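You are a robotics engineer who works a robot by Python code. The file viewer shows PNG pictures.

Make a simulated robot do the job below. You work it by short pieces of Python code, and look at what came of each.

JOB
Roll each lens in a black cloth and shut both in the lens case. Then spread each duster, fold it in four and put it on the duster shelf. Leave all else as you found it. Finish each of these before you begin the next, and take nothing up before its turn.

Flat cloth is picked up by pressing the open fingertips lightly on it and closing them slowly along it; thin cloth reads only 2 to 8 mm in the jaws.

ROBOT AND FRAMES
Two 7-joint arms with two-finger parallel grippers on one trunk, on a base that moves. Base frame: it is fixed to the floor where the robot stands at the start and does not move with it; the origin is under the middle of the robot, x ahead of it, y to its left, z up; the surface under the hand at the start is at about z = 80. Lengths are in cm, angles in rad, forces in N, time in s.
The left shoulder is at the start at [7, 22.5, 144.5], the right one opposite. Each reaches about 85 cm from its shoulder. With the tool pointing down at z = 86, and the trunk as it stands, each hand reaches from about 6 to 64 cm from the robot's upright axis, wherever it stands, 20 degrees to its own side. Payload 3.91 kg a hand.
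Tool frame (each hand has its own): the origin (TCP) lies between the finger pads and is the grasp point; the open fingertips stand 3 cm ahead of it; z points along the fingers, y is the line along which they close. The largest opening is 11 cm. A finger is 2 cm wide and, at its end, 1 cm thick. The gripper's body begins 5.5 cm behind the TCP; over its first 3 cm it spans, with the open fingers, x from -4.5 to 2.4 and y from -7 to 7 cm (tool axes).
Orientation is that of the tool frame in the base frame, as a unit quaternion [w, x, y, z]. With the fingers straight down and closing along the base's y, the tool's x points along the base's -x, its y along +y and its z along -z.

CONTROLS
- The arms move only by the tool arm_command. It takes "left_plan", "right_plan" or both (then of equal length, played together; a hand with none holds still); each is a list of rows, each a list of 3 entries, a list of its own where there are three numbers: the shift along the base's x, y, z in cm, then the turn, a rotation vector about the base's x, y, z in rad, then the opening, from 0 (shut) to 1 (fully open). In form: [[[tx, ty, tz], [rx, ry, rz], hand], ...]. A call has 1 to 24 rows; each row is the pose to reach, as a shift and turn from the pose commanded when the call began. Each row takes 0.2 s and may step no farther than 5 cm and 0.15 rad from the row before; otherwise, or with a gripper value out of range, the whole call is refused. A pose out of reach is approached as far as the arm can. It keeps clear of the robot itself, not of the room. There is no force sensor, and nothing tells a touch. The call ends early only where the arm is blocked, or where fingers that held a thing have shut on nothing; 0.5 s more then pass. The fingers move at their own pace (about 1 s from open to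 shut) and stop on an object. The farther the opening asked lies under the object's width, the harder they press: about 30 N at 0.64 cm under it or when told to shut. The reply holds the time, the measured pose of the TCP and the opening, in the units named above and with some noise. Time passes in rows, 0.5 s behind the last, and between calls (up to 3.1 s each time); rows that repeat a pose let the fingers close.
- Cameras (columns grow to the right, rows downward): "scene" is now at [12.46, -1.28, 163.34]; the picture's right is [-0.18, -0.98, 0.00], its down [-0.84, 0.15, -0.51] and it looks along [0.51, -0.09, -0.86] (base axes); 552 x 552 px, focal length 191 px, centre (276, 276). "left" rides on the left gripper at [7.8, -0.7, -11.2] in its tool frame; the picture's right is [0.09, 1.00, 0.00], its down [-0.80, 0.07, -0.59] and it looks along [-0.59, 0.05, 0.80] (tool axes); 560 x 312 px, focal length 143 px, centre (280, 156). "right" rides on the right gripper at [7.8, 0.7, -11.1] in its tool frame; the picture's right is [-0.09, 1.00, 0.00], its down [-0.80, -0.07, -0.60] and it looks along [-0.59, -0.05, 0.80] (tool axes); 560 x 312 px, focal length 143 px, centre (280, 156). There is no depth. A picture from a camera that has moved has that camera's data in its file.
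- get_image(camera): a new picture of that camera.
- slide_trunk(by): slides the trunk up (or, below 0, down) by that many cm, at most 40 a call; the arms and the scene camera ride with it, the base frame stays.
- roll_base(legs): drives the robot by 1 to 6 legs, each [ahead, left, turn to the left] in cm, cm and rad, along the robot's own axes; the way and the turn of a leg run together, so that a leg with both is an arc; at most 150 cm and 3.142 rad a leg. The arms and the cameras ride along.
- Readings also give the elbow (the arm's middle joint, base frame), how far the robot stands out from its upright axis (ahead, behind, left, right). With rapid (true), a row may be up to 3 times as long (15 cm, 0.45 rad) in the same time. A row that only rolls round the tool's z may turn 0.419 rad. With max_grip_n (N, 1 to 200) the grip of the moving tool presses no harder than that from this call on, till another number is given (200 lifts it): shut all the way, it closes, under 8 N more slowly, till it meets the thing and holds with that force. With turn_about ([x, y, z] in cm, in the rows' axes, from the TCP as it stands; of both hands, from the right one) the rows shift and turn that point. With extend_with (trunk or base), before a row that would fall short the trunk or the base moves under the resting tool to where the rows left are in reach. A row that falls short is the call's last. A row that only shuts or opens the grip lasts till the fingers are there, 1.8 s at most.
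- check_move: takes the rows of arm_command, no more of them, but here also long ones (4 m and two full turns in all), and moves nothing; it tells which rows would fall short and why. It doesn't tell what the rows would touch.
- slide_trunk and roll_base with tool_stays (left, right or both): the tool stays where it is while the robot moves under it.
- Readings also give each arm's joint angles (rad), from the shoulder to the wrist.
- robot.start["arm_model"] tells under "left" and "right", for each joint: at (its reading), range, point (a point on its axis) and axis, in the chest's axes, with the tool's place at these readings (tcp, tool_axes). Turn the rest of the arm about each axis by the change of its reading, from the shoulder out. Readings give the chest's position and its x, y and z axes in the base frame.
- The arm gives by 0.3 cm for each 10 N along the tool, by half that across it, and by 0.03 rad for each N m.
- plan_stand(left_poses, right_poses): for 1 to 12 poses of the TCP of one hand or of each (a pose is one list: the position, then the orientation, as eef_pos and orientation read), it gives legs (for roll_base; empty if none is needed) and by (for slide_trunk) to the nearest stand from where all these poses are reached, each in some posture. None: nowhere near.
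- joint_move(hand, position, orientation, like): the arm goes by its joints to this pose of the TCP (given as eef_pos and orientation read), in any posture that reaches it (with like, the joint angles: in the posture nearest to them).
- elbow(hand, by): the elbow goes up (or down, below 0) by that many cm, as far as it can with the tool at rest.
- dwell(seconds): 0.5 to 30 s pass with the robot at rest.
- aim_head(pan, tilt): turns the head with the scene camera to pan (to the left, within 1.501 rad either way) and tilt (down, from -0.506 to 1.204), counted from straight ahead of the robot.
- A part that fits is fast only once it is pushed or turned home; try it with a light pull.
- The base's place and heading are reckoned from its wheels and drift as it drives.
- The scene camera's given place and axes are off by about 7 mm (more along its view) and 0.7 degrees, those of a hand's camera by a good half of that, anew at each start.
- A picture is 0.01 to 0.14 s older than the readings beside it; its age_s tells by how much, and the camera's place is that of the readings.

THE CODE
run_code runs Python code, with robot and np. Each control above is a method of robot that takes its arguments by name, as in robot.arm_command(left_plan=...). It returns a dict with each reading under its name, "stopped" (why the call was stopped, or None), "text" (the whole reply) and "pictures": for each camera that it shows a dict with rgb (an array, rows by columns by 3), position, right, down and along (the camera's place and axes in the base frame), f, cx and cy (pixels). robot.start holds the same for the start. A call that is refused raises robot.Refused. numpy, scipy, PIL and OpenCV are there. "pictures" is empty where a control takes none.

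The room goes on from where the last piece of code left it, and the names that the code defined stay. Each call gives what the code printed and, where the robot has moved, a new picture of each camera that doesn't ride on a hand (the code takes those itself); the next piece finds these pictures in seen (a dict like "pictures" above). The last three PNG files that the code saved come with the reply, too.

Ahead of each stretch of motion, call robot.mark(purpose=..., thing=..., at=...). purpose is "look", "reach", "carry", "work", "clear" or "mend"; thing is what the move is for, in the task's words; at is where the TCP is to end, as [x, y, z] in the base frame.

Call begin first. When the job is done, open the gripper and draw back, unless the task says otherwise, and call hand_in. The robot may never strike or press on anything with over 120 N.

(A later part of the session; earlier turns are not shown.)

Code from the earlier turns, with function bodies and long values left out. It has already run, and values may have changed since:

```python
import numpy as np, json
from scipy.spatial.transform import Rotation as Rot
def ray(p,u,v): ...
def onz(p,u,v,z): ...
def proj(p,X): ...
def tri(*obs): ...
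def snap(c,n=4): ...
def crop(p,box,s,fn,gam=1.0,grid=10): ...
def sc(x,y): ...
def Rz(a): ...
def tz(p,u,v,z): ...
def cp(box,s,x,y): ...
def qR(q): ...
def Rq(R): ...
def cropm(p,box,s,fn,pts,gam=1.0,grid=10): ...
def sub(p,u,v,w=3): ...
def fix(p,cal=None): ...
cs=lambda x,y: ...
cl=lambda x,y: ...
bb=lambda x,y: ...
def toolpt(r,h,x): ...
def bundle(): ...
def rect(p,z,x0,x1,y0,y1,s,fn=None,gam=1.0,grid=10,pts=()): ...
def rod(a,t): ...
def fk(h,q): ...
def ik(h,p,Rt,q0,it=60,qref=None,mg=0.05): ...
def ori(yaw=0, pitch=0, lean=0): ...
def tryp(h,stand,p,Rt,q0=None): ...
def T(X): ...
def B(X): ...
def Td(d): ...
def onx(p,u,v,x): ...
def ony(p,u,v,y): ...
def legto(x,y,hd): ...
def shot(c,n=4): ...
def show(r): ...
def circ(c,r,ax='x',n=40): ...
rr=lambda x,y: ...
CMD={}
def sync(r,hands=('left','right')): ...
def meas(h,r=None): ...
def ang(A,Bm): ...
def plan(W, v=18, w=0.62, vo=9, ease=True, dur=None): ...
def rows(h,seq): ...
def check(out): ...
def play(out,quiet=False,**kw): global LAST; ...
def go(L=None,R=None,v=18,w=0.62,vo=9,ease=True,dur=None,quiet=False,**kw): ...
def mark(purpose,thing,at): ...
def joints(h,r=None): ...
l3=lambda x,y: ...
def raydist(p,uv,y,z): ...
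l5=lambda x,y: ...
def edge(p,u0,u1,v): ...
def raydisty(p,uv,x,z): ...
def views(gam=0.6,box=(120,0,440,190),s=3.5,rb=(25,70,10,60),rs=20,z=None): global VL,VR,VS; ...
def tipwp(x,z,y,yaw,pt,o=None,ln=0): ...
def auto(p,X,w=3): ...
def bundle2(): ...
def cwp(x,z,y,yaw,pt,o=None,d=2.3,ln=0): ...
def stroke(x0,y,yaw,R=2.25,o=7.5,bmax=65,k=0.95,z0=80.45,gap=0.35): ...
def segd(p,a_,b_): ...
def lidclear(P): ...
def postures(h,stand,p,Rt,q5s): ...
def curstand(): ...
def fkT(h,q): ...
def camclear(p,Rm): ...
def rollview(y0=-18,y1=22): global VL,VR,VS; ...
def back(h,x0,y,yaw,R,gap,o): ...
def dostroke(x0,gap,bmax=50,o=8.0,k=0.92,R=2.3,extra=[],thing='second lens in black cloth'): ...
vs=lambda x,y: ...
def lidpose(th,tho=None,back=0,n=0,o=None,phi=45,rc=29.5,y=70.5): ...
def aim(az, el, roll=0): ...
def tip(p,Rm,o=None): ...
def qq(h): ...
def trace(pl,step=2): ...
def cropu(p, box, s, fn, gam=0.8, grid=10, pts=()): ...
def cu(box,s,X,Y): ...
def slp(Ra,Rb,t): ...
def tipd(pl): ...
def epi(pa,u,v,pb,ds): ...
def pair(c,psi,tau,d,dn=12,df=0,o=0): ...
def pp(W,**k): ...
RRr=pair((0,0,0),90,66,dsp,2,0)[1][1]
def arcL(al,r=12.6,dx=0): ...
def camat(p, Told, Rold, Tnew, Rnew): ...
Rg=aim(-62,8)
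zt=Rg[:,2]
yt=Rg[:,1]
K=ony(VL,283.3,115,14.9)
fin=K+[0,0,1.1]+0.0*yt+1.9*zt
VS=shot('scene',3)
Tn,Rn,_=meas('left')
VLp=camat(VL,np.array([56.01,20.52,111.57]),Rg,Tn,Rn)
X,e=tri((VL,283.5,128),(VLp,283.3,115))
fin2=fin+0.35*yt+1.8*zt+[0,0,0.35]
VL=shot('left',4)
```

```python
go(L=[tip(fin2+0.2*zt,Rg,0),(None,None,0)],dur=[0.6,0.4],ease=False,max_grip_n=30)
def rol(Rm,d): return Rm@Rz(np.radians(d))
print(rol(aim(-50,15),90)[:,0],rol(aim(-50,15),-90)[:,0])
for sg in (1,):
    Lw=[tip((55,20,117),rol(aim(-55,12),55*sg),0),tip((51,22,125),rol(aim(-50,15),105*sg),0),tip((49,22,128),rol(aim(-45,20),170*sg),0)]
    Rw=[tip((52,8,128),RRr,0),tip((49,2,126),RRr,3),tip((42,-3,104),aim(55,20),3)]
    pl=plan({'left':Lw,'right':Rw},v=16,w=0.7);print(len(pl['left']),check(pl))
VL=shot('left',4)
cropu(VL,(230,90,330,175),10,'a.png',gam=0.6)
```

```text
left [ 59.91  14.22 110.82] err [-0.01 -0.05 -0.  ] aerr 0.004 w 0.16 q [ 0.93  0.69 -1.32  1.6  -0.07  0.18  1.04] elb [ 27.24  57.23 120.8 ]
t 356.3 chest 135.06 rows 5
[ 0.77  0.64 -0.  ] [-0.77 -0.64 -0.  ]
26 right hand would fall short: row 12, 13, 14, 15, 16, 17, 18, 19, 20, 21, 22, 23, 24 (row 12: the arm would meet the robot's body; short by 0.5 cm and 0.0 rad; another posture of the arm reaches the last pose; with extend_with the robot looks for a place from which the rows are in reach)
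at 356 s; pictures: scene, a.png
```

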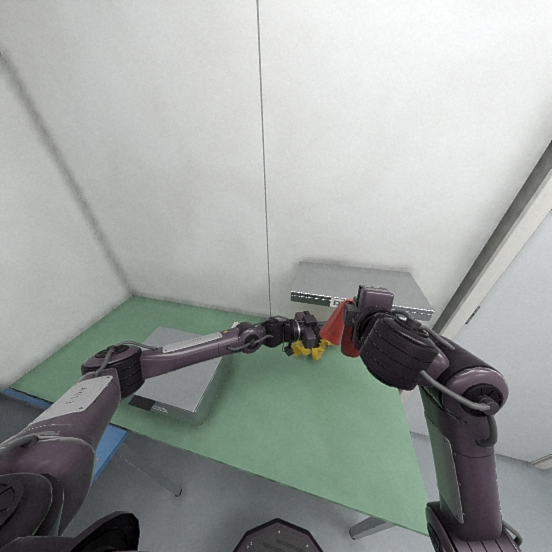

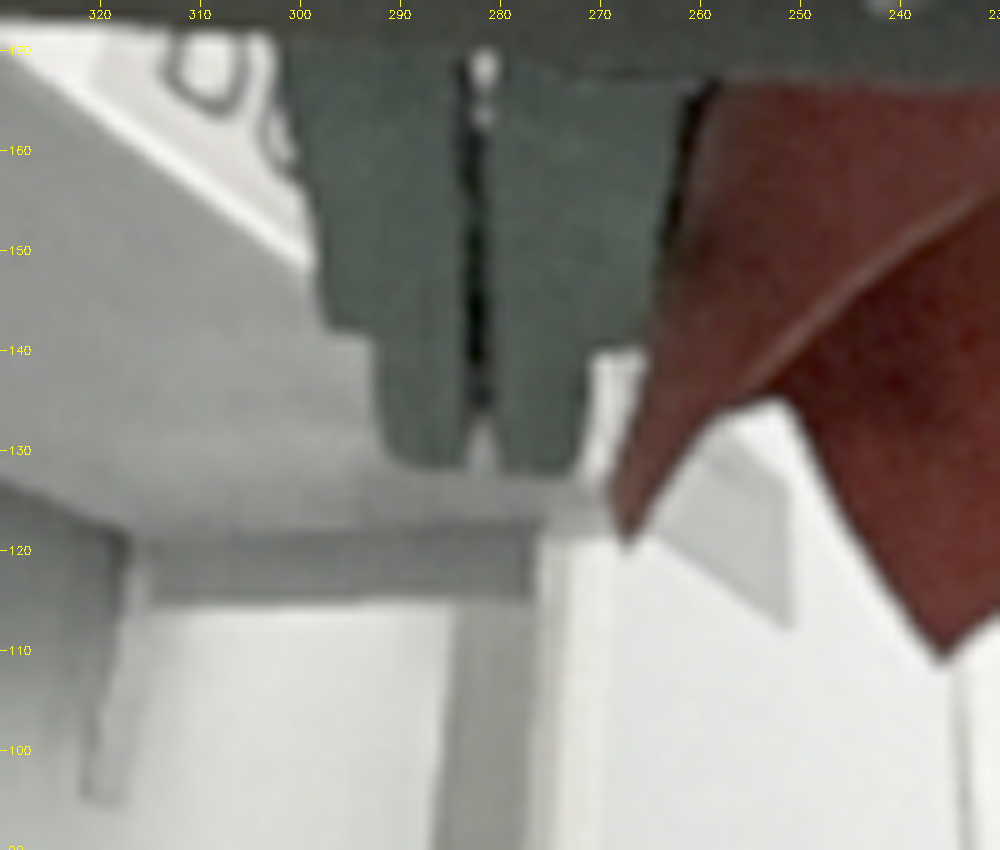

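```python
Lw=[tip((55,19,117),rol(aim(-55,12),50),0),tip((51,22,124),rol(aim(-50,15),90),0),tip((50,22,127),rol(aim(-48,18),125),0),tip((49,22,128),rol(aim(-45,20),175),0)]
Ra=ori(90,80)
Rw=[tip((52.5,9,126),ori(90,74),0),tip((50.5,4,123),Ra,3),tip((47,-1,113),slp(Ra,aim(55,18),0.4),3),tip((42,-3,102),aim(55,18),3)]
pl=plan({'left':Lw,'right':Rw},v=16,w=0.73);c=check(pl);print(len(pl['left']),c,tipd(pl).round(0))
if c.startswith('every'):
    mark('mend','red duster corner',Lw[-1][0])
    play(pl)
    LAST=robot.dwell(seconds=3)
    VL=shot('left',3);VR=shot('right',5);VS=shot('scene',5)
    cropu(VR,(200,20,380,175),6,'a.png',gam=0.7);crop(VL,(180,60,380,190),4,'b.png',gam=0.7,grid=20);crop(VS,(240,280,380,450),6,'c.png',gam=0.8,grid=20)
```

```text
24 right hand would fall short: row 14, 15, 16, 17, 18, 19, 20, 21, 22, 23, 24 (row 14: joint 4 at its end (1 is at the shoulder); short by 2.4 cm and 0.122 rad; another posture of the arm reaches the last pose; with extend_with the robot looks for a place from which the rows are in reach) [19. 18. 17. 16. 15. 14. 14. 14. 14. 15. 17. 18. 20. 22. 24. 26. 28. 30. 31. 33. 34. 36. 36. 37.]
at 356 s; pictures: scene
```

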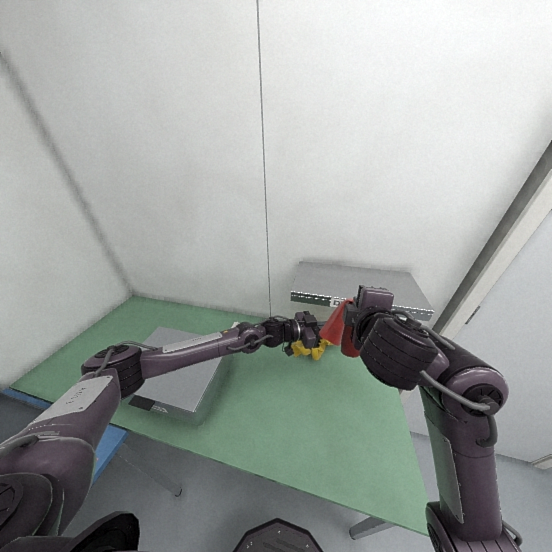

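```python
Ra=ori(90,74);Rw_=aim(58,18)
Rw=[tip((53.5,9,126),ori(90,70),0),tip((55,4,122),Ra,3),tip((53,0,111),slp(Ra,Rw_,0.35),3),tip((44,-1,101),Rw_,3)]
pl=plan({'left':Lw,'right':Rw},v=17,w=0.73);c=check(pl);print(len(pl['left']),c,tipd(pl).round(0))
if c.startswith('every'):
    mark('mend','red duster corner',Lw[-1][0])
    play(pl)
    LAST=robot.dwell(seconds=3)
    VL=shot('left',3);VR=shot('right',5);VS=shot('scene',5)
    cropu(VR,(200,20,380,175),6,'a.png',gam=0.7);crop(VL,(180,60,380,190),4,'b.png',gam=0.7,grid=20);crop(VS,(240,280,380,450),6,'c.png',gam=0.8,grid=20)
```

```text
24 every row is in reach [19. 18. 17. 16. 15. 14. 14. 13. 14. 16. 17. 19. 20. 23. 25. 27. 29. 30. 32. 33. 34. 35. 36. 36.]
left [ 47.13  23.86 129.04] err [ 0.12 -0.13  0.01] aerr 0.003 w 0.16 q [ 1.48  1.28 -1.32  2.44 -0.53 -0.3  -1.25] elb [ 17.97  67.79 134.8 ]
right [ 42.54  -3.49 101.94] err [ 0.05 -0.07  0.01] aerr 0.005 w 3.01 q [ 1.1   1.45 -1.99  1.99  0.26  0.42  0.97] elb [ 11.55 -34.9  132.  ]
t 362.4 chest 135.24 rows 24
at 366 s; pictures: scene, a.png, b.png, c.png
```

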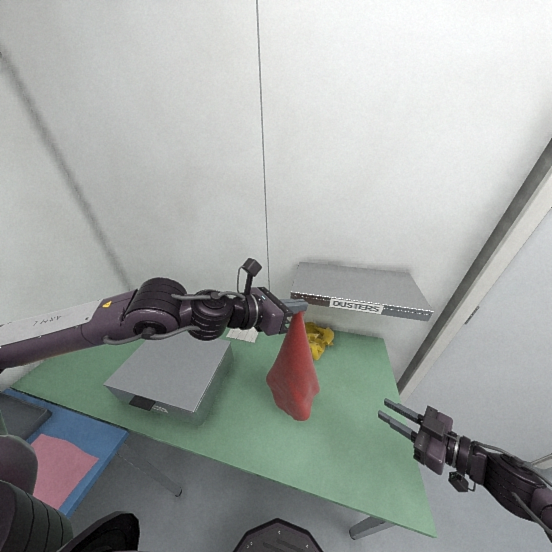

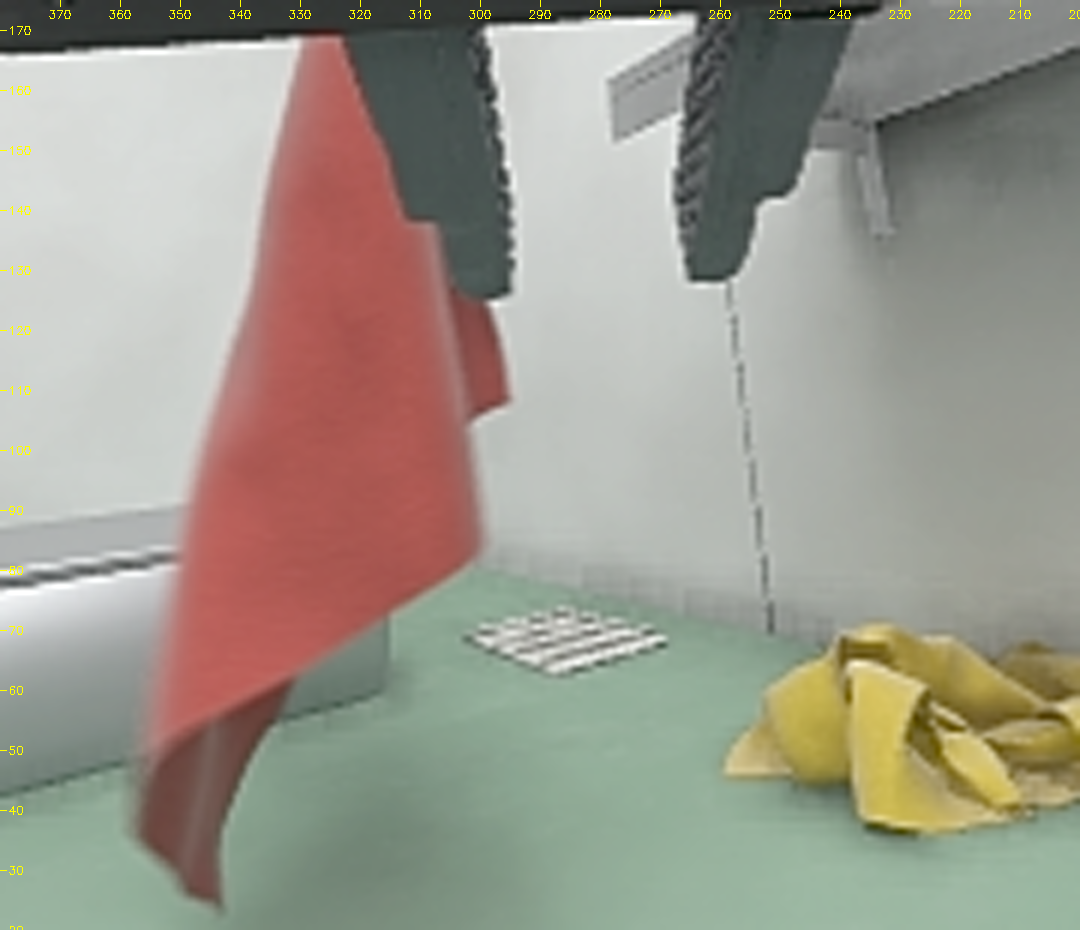

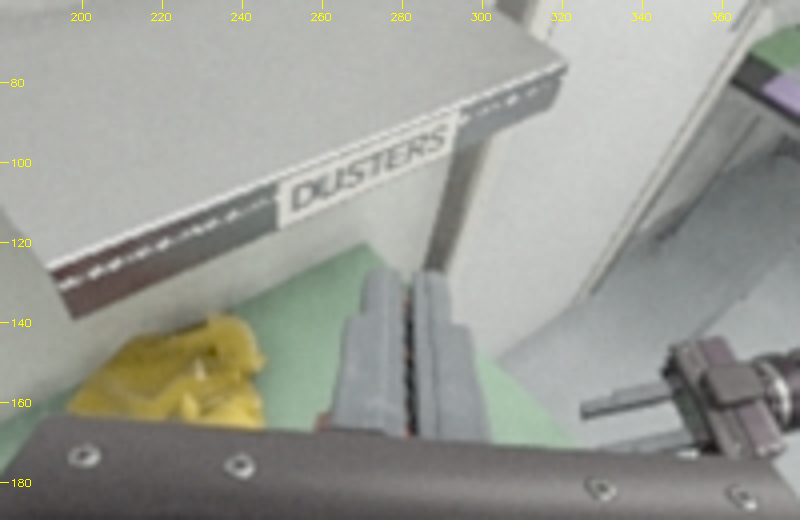

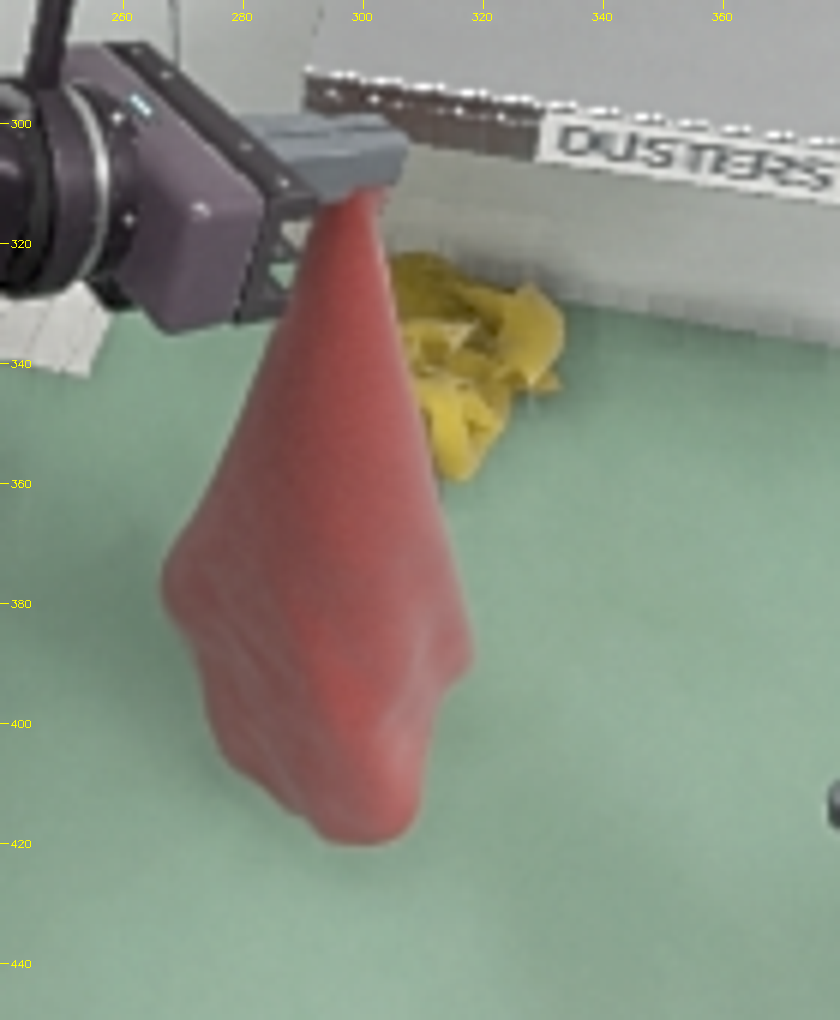

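```python
X,e=tri((VR,299.5,84),(VS,318,388));print('bulge',T(X),e)
print([(ony(VR,295,108,y).round(1).tolist(),round(float(np.linalg.norm(ony(VR,295,108,y)-[48,23,127.7])),1)) for y in (18,22,26,30)])
Lw=[tip((47,23,128),rol(aim(-110,22),180),0)]
Rw=[tip((48,2,100),aim(85,18),3)]
pl=plan({'left':Lw,'right':Rw},v=12,w=0.5);c=check(pl);print(len(pl['left']),c)
if c.startswith('every'):
    mark('mend','red duster second corner',Rw[-1][0])
    play(pl)
    LAST=robot.dwell(seconds=4)
    VR=shot('right',5);VS=shot('scene',5)
    cropu(VR,(200,20,380,175),6,'a.png',gam=0.7);crop(VS,(240,280,380,450),6,'c.png',gam=0.8,grid=20)
```

```text
bulge [49.11 15.04 93.6 ] [array([ 1.6, -1.1]), array([ 0.5, -1.1])]
[([52.3, 18.0, 98.3], 30.1), ([54.5, 22.0, 98.4], 30.1), ([56.6, 26.0, 98.4], 30.7), ([58.8, 30.0, 98.4], 32.0)]
14 every row is in reach
left [ 48.02  25.54 129.13] err [ 0.07 -0.08  0.01] aerr 0.005 w 0.16 q [ 1.72  0.95 -1.57  1.66 -0.84  1.12 -2.21] elb [ 26.52  62.75 137.9 ]
right [ 47.81  -0.88 100.87] err [ 0.06 -0.04 -0.06] aerr 0.007 w 3.01 q [ 1.29  1.1  -2.02  1.57 -0.01  0.89  0.92] elb [ 21.29 -31.43 130.2 ]
t 372.8 chest 135.08 rows 14
at 377 s; pictures: scene, a.png, c.png
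```

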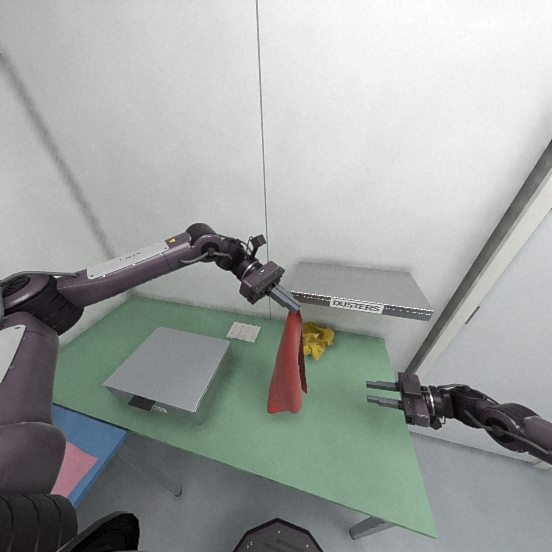

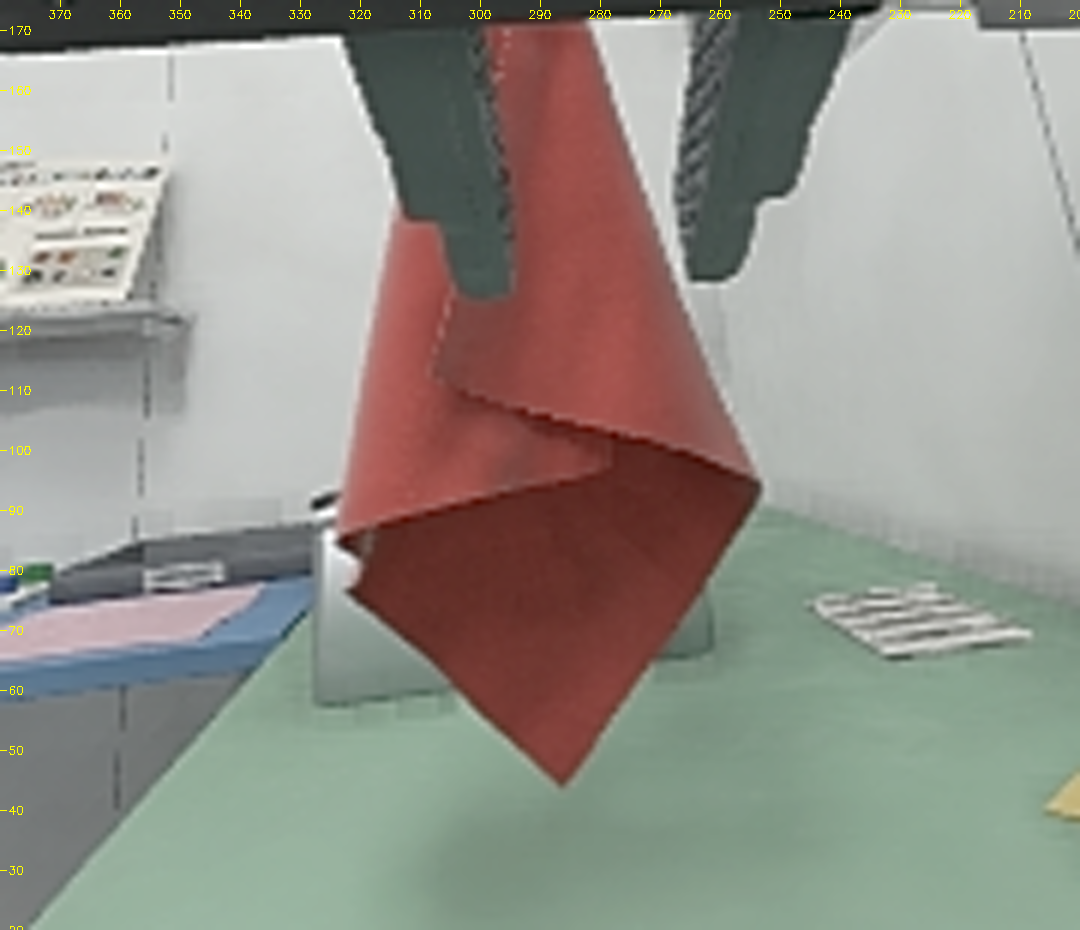

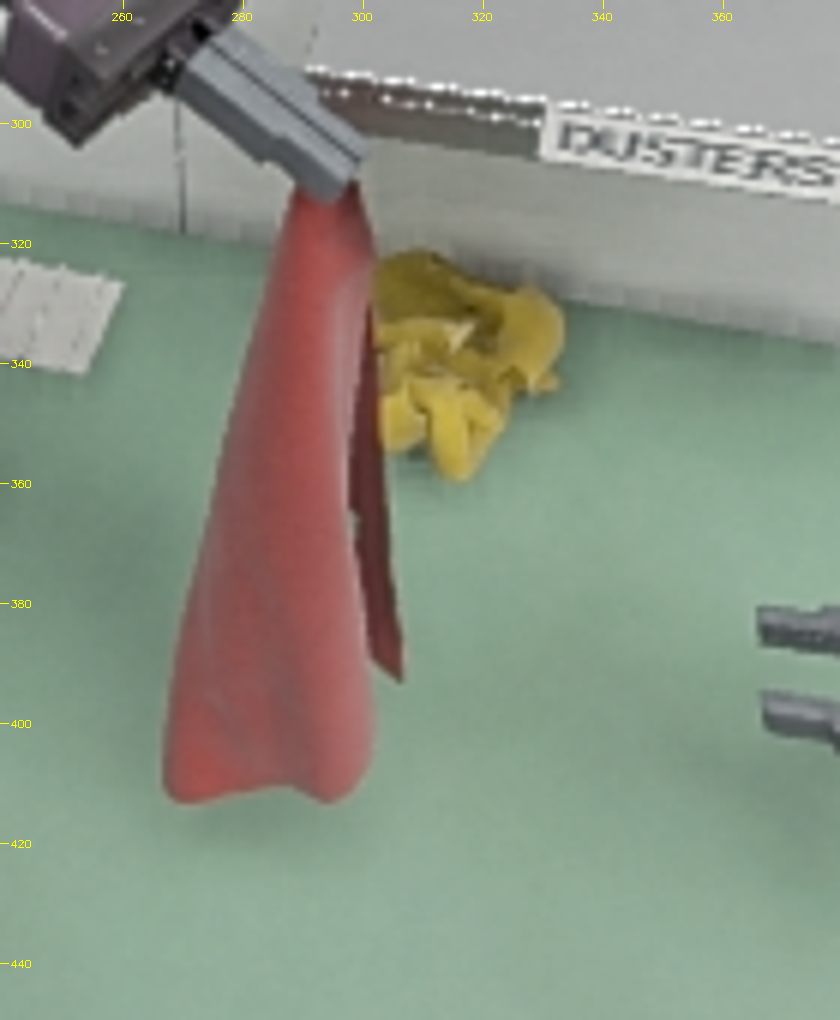

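```python
VR=shot('right',6);VS=shot('scene',6)
cropu(VR,(245,70,335,135),12,'a.png',gam=0.7);crop(VS,(270,350,325,420),14,'c.png',gam=0.8,grid=10)
X,e=tri((VR,308,111.5),(VS,306.5,393));K=T(X);print('corner',K,e,np.linalg.norm(K-[47,23,128]))
X,e=tri((VR,323.5,85),(VS,295,413));print('near bulge',T(X),e)
for a in [(280,102.5),(253,94),(279,97.5),(300,92)]:
    print(a,[(ony(VR,*a,y).round(1).tolist(),np.round(proj(VS,B(ony(VR,*a,y)))).tolist()) for y in (18,20,22,24)])
```

```text
corner [43.93 18.72 98.29] [array([-0.2,  0.1]), array([-0. ,  0.2])] 30.178669339118752
near bulge [40.2  21.31 93.11] [array([ 0.3, -0.2]), array([ 0. , -0.3])]
(280, 102.5) [([49.7, 18.0, 95.9], [310.0, 379.0]), ([49.9, 20.0, 95.9], [304.0, 377.0]), ([50.1, 22.0, 95.8], [298.0, 375.0]), ([50.3, 24.0, 95.7], [292.0, 373.0])]
(253, 94) [([55.2, 18.0, 93.7], [311.0, 367.0]), ([55.8, 20.0, 93.5], [306.0, 365.0]), ([56.4, 22.0, 93.3], [300.0, 363.0]), ([56.9, 24.0, 93.1], [295.0, 360.0])]
(279, 97.5) [([49.8, 18.0, 94.9], [310.0, 381.0]), ([50.0, 20.0, 94.8], [304.0, 379.0]), ([50.2, 22.0, 94.7], [298.0, 377.0]), ([50.5, 24.0, 94.5], [292.0, 375.0])]
(300, 92) [([45.4, 18.0, 94.3], [308.0, 395.0]), ([45.4, 20.0, 94.2], [302.0, 394.0]), ([45.3, 22.0, 94.0], [296.0, 393.0]), ([45.3, 24.0, 93.8], [289.0, 392.0])]
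at 377 s; pictures: a.png, c.png
```

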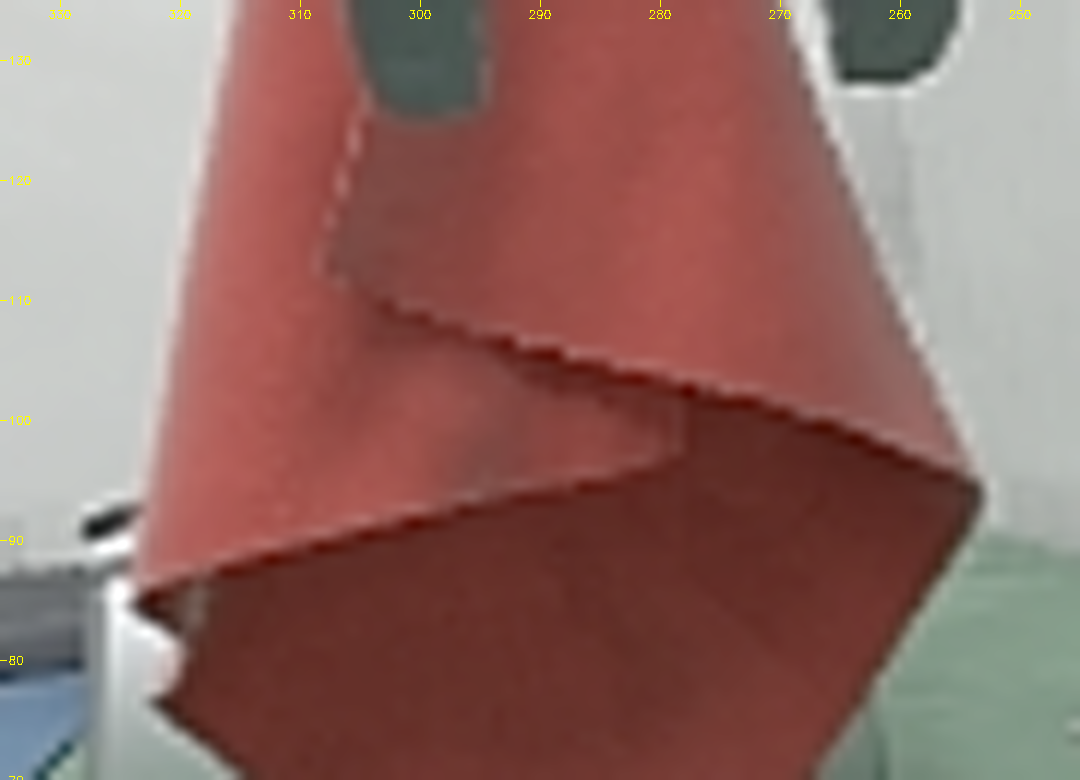

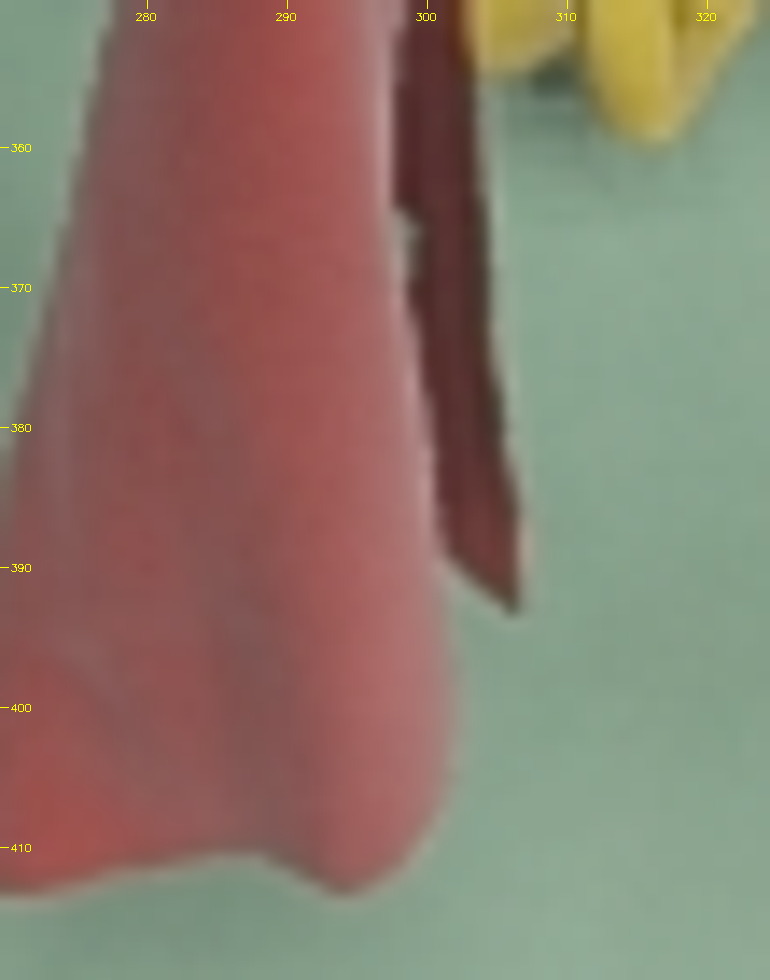

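```python
Rg=aim(42,24);zt=Rg[:,2];yt=Rg[:,1];print(yt)
pre=K+[0,0,1.3]-4.0*zt
pl=plan({'right':[tip((42.5,10,101),aim(58,22),2.6),tip(pre,Rg,2.6)]},v=12);c=check(pl);print(c)
if c.startswith('every'):
    mark('mend','red duster second corner',K)
    play(pl)
    VR=shot('right',5);VS=shot('scene',4)
    cropu(VR,(230,70,340,175),9,'a.png',gam=0.7,pts=[K]);crop(VS,(270,350,345,425),12,'c.png',gam=0.8,grid=10)
```

```text
[-0.67  0.74  0.  ]
every row is in reach
right [ 39.2   14.4  102.38] err [ 0.02 -0.04 -0.05] aerr 0.005 w 2.72 q [ 0.95  0.98 -2.02  2.25  0.59 -0.51  0.81] elb [ 21.39 -29.28 123.7 ]
t 379.3 chest 135.07 rows 10
at 379 s; pictures: scene, a.png, c.png
```

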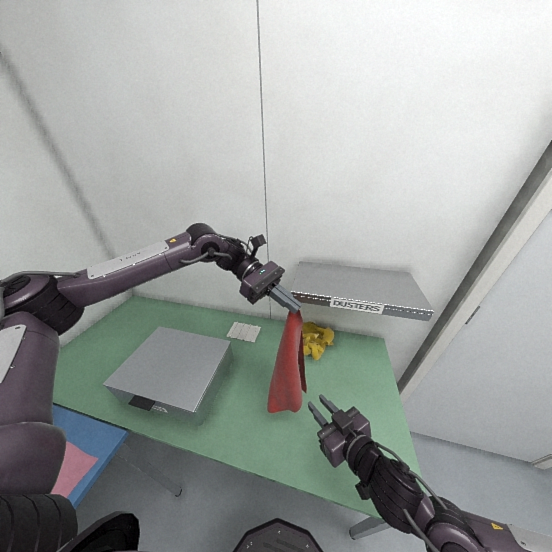

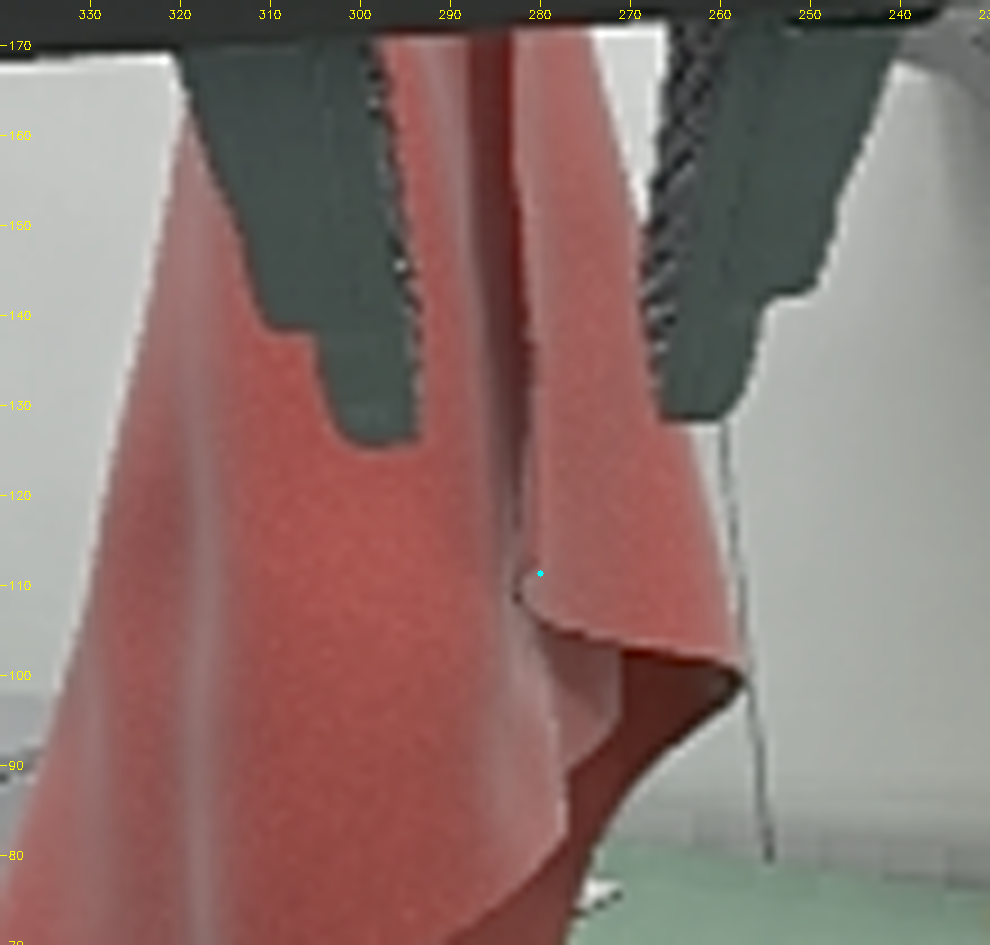

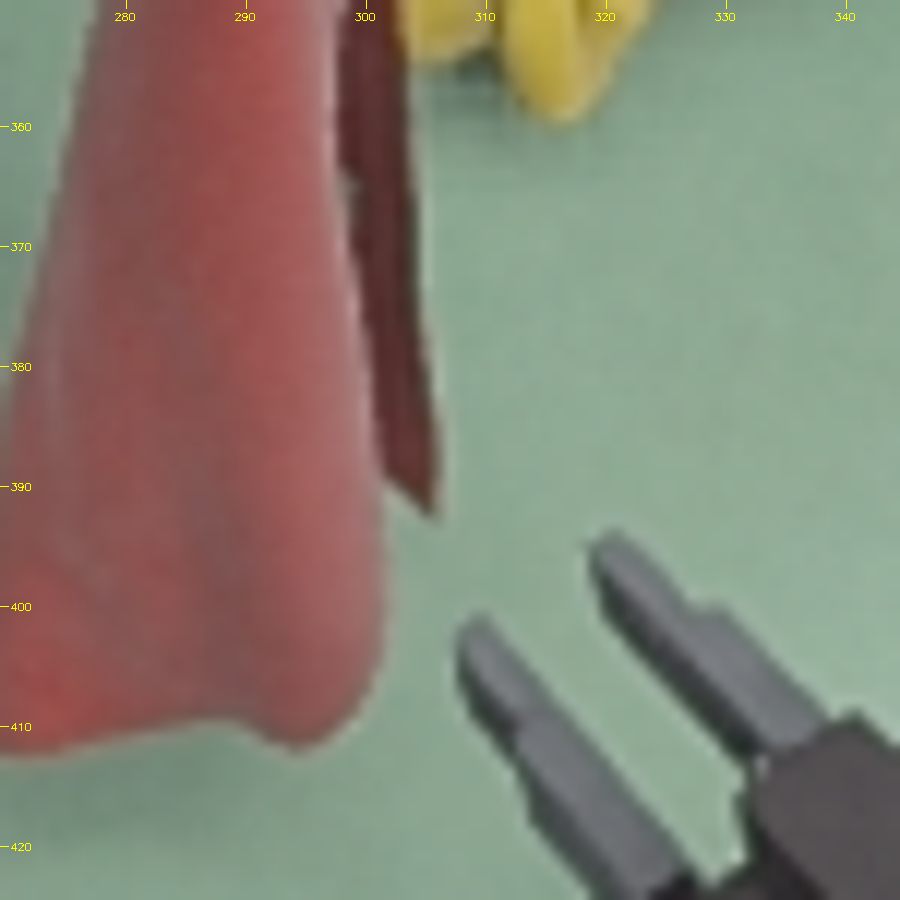

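```python
X,e=tri((VR,282.5,109),(VS,306,392.7));K=T(X);print(K,e)
fin=K+[0,0,1.15]-0.55*yt+2.3*zt
mark('mend','red duster second corner',fin)
go(R=[tip(fin-4.5*zt,Rg,2.2),tip(fin,Rg,2.2)],v=5)
VR=shot('right',4);VS=shot('scene',4)
cropu(VR,(230,70,340,175),9,'a.png',gam=0.7,pts=[K]);crop(VS,(270,350,345,425),12,'c.png',gam=0.8,grid=10)
```

```text
[43.98 19.03 98.05] [array([-1.1,  0.5]), array([-0.4,  0.4])]
right [43.9  18.13 99.45] err [ 0.02 -0.07 -0.04] aerr 0.005 w 2.4 q [ 0.96  0.79 -1.95  2.02  0.51 -0.53  0.95] elb [ 25.07 -25.34 121.7 ]
t 382.0 chest 135.16 rows 9
at 382 s; pictures: scene, a.png, c.png
```

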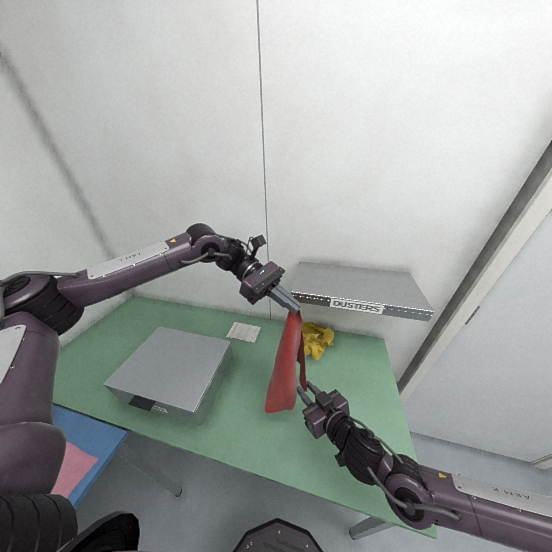

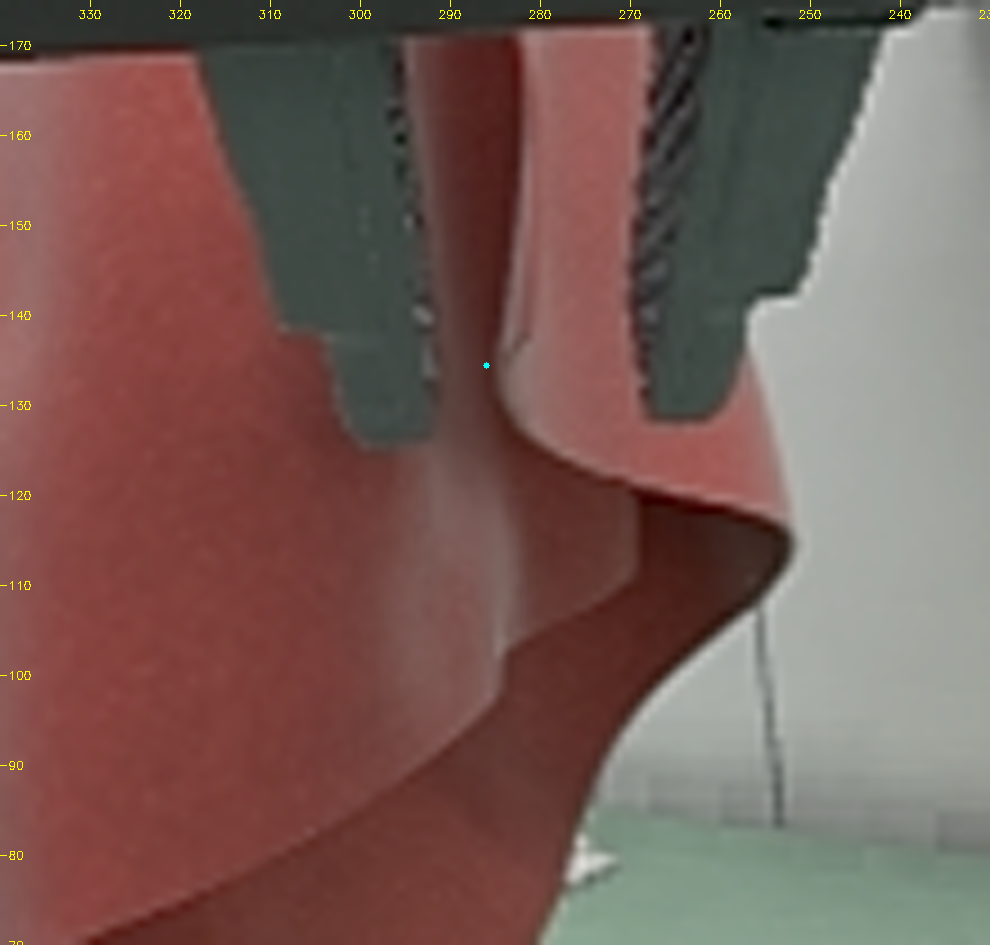

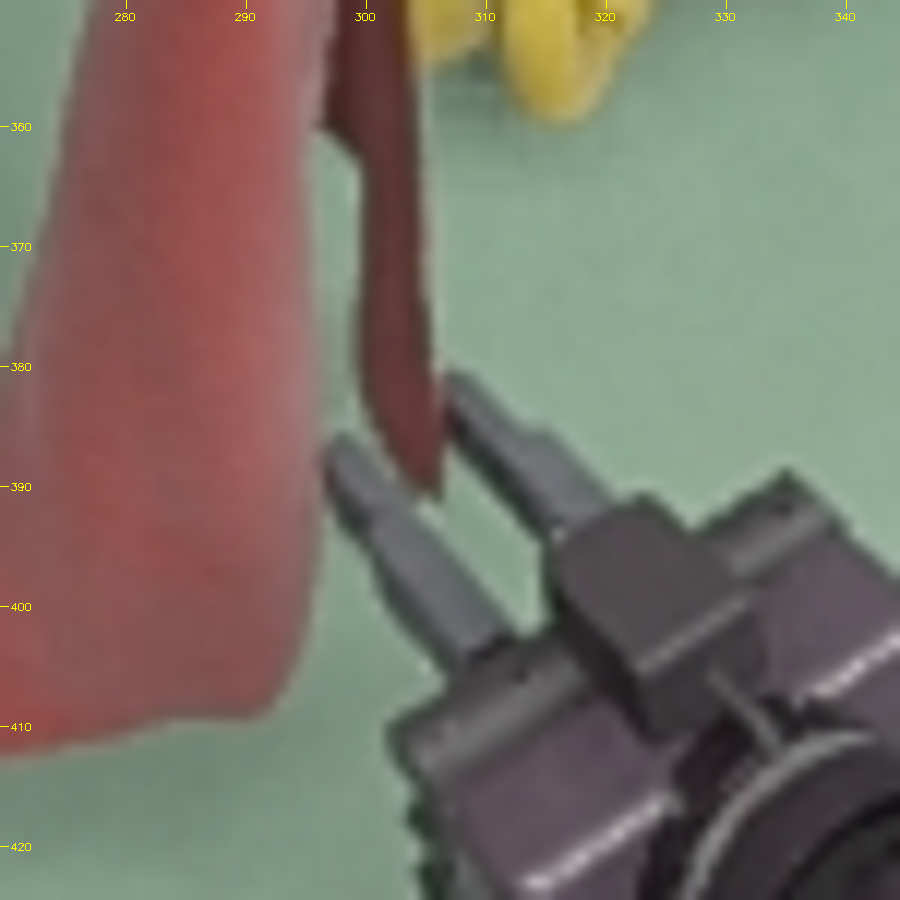

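```python
go(R=[tip(fin-0.2*yt,Rg,0),(None,None,0)],dur=[0.9,0.4],ease=False,max_grip_n=30)
RSL=ori(-90,60);RSR=ori(90,60)
Lw=[tip((52,28,127),slp(CMD['left'][1],RSL,0.5),0),tip((58,32,120),RSL,0)]
Rw=[tip((49,7,109),slp(CMD['right'][1],RSR,0.5),0),tip((58,2.2,120),RSR,0)]
pl=plan({'left':Lw,'right':Rw},v=14,w=0.7);c=check(pl);print(len(pl['left']),c,tipd(pl).round(1))
print(np.array([s[1][:,2] for s in pl['left']])[::4].round(2),np.array([s[1][:,0] for s in pl['left']])[::4].round(2))
```

```text
right [43.99 18.   99.5 ] err [-0.02 -0.05  0.01] aerr 0.003 w 0.19 q [ 0.96  0.79 -1.95  2.02  0.51 -0.52  0.95] elb [ 25.02 -25.48 121.7 ]
t 384.9 chest 135.16 rows 7
23 every row is in reach [29.7 29.3 28.8 28.5 28.2 28.  27.9 27.9 27.9 27.9 27.8 27.8 27.8 27.8 28.  28.1 28.3 28.6 28.9 29.2 29.5 29.7 29.8]
[[-0.3  -0.89 -0.35]
 [ 0.   -0.99 -0.15]
 [ 0.37 -0.93 -0.04]
 [ 0.7  -0.71 -0.05]
 [ 0.9  -0.4  -0.2 ]
 [ 0.9  -0.08 -0.43]] [[-0.09 -0.34  0.94]
 [ 0.28 -0.15  0.95]
 [ 0.54  0.18  0.82]
 [ 0.6   0.55  0.59]
 [ 0.44  0.84  0.3 ]
 [ 0.11  0.99  0.06]]
at 385 s; pictures: scene
```

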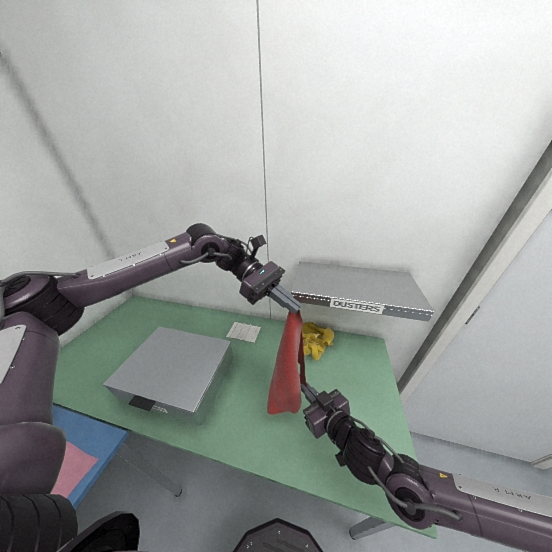

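```python
def exd(pl,a=3.5,b=1.8): return np.array([np.linalg.norm((l[0]+l[1]@np.array([-1,0,3-a]))-(r[0]+r[1]@np.array([-1,0,3-b]))) for l,r in zip(pl['left'],pl['right'])])
Lw=[tip((52,27,126.5),slp(CMD['left'][1],RSL,0.5),0),tip((58,32,120),RSL,0)]
Rw=[tip((49,8,110),slp(CMD['right'][1],RSR,0.5),0),tip((58,2.2,120),RSR,0)]
pl=plan({'left':Lw,'right':Rw},v=14,w=0.7);c=check(pl);print(c,exd(pl).round(1))
if c.startswith('every') and exd(pl)[1:].max()<29.2:
    mark('work','spread red duster',Lw[-1][0])
    play(pl)
    LAST=robot.dwell(seconds=1)
    VL=shot('left',3);VR=shot('right',3);VS=shot('scene',4)
    crop(VL,(100,40,330,190),4.5,'a.png',gam=0.7,grid=20);crop(VR,(230,40,460,190),4.5,'b.png',gam=0.7,grid=20);crop(VS,(250,280,410,400),7,'c.png',gam=0.9,grid=20)
```

```text
every row is in reach [29.3 28.6 27.9 27.3 26.8 26.4 26.1 25.9 25.8 25.7 25.6 25.6 25.6 25.7 25.9 26.1 26.3 26.5 26.8 27.1 27.5 27.7 27.9]
left [ 55.46  31.93 121.5 ] err [ 0.06 -0.07  0.  ] aerr 0.003 w 0.16 q [ 1.1   0.81 -0.93  2.17 -1.45 -1.07  0.94] elb [ 27.71  59.99 126.2 ]
right [ 55.4    2.07 121.43] err [ 0.   -0.13 -0.07] aerr 0.006 w 0.19 q [ 1.74  0.87 -1.65  2.19 -1.19 -0.88  1.16] elb [ 27.61 -27.24 138.4 ]
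t 390.0 chest 134.98 rows 23
at 392 s; pictures: scene, a.png, b.png, c.png
```

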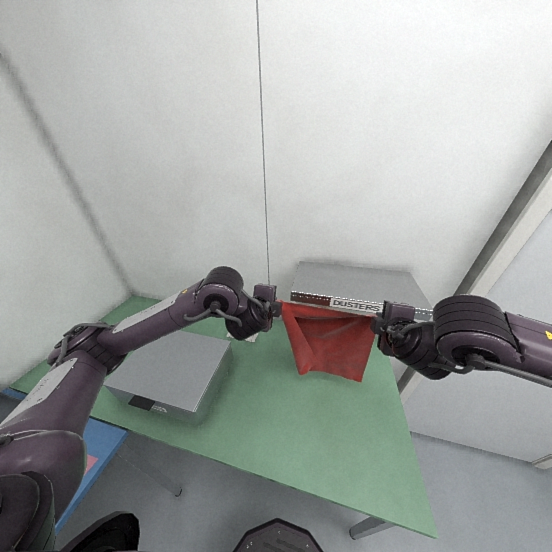

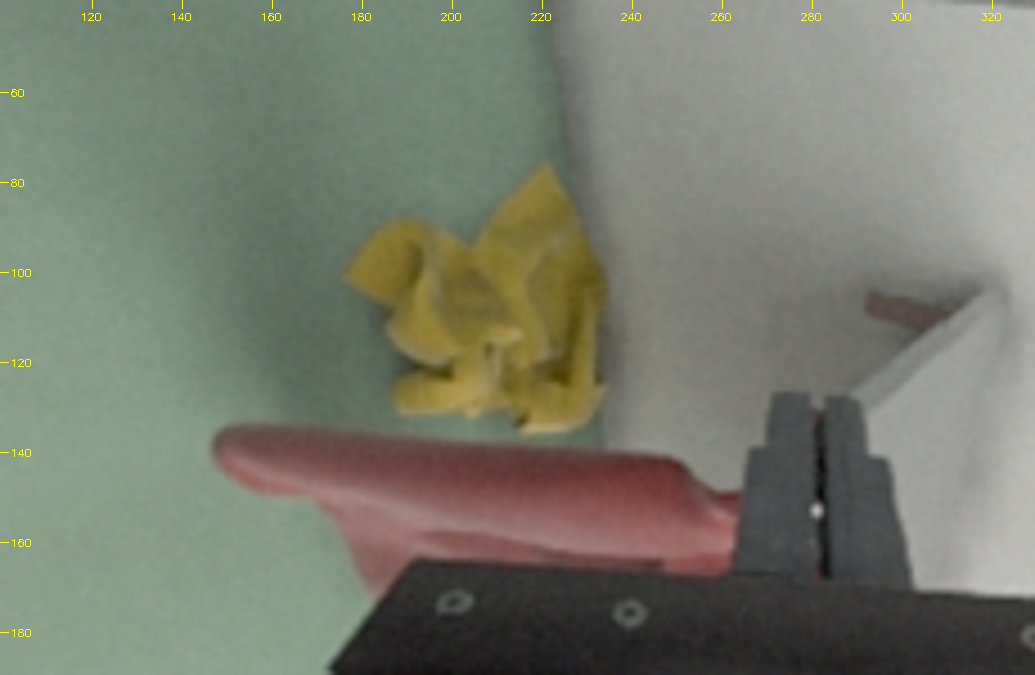

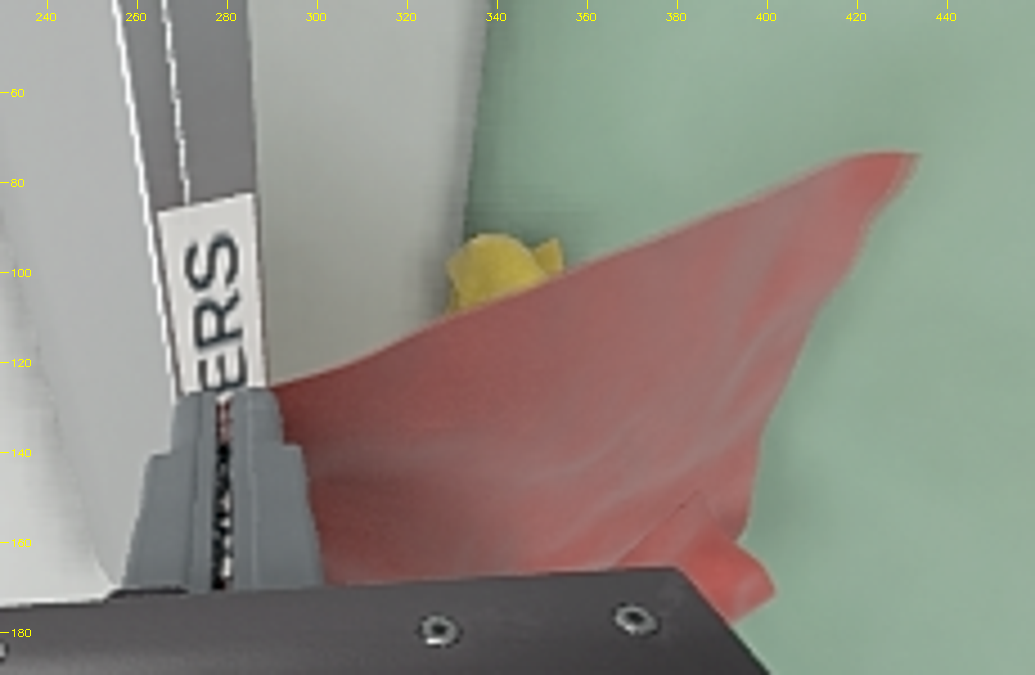

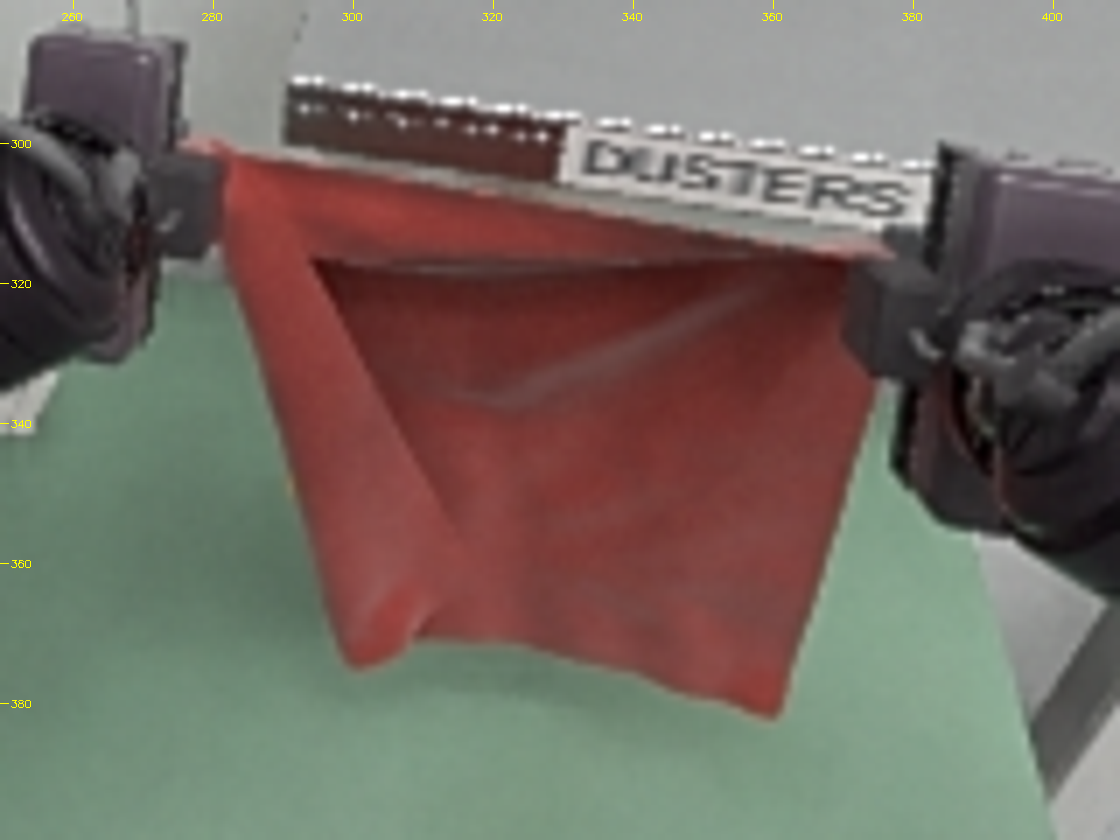

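```python
def sk(Rm,d): return Rm@Rot.from_euler('y',d,degrees=True).as_matrix()   # turn about the closing axis; d>0: fingers toward the camera side
print(sk(ori(-90,55),35)[:,2])
for s_,pt in [(38,50),(32,55),(25,55)]:
    RL_=sk(ori(-90,pt),s_);RR_=ori(90,pt)
    eL=np.array([56.3,31.4,118.5]);eR=np.array([56.3,2.1,118.5])
    Lw=[(eL-RL_@np.array([-1,0,-0.5]),RL_,0)];Rw=[(eR-RR_@np.array([-1,0,1.2]),RR_,0)]
    pl=plan({'left':Lw,'right':Rw},v=8,w=0.5);c=check(pl);print(s_,c,exd(pl).round(1))
    if c.startswith('every'): break
if c.startswith('every'):
    mark('work','spread red duster',Lw[-1][0])
    play(pl)
    LAST=robot.dwell(seconds=1)
    VL=shot('left',3);VR=shot('right',3);VS=shot('scene',4)
    crop(VL,(100,40,330,190),4.5,'a.png',gam=0.7,grid=20);crop(VR,(230,40,460,190),4.5,'b.png',gam=0.7,grid=20);crop(VS,(250,280,410,400),7,'c.png',gam=0.9,grid=20)
```

```text
[ 0.67  0.57 -0.47]
38 every row is in reach [27.9 28.  28.2 28.4 28.6 28.8 29.  29.2 29.3]
left [ 56.23  32.11 118.73] err [ 0.1  -0.39  0.09] aerr 0.002 w 0.16 q [ 2.23 -0.11 -2.38  1.74 -1.47 -0.12  1.97] elb [ 31.76  34.93 152.1 ]
right [ 55.38   0.99 119.19] err [ 0.   -0.11 -0.08] aerr 0.009 w 0.19 q [ 1.74  0.88 -1.63  2.13 -1.23 -0.7   1.13] elb [ 27.43 -27.32 138.3 ]
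t 394.3 chest 135.07 rows 9
at 395 s; pictures: scene, a.png, b.png, c.png
```

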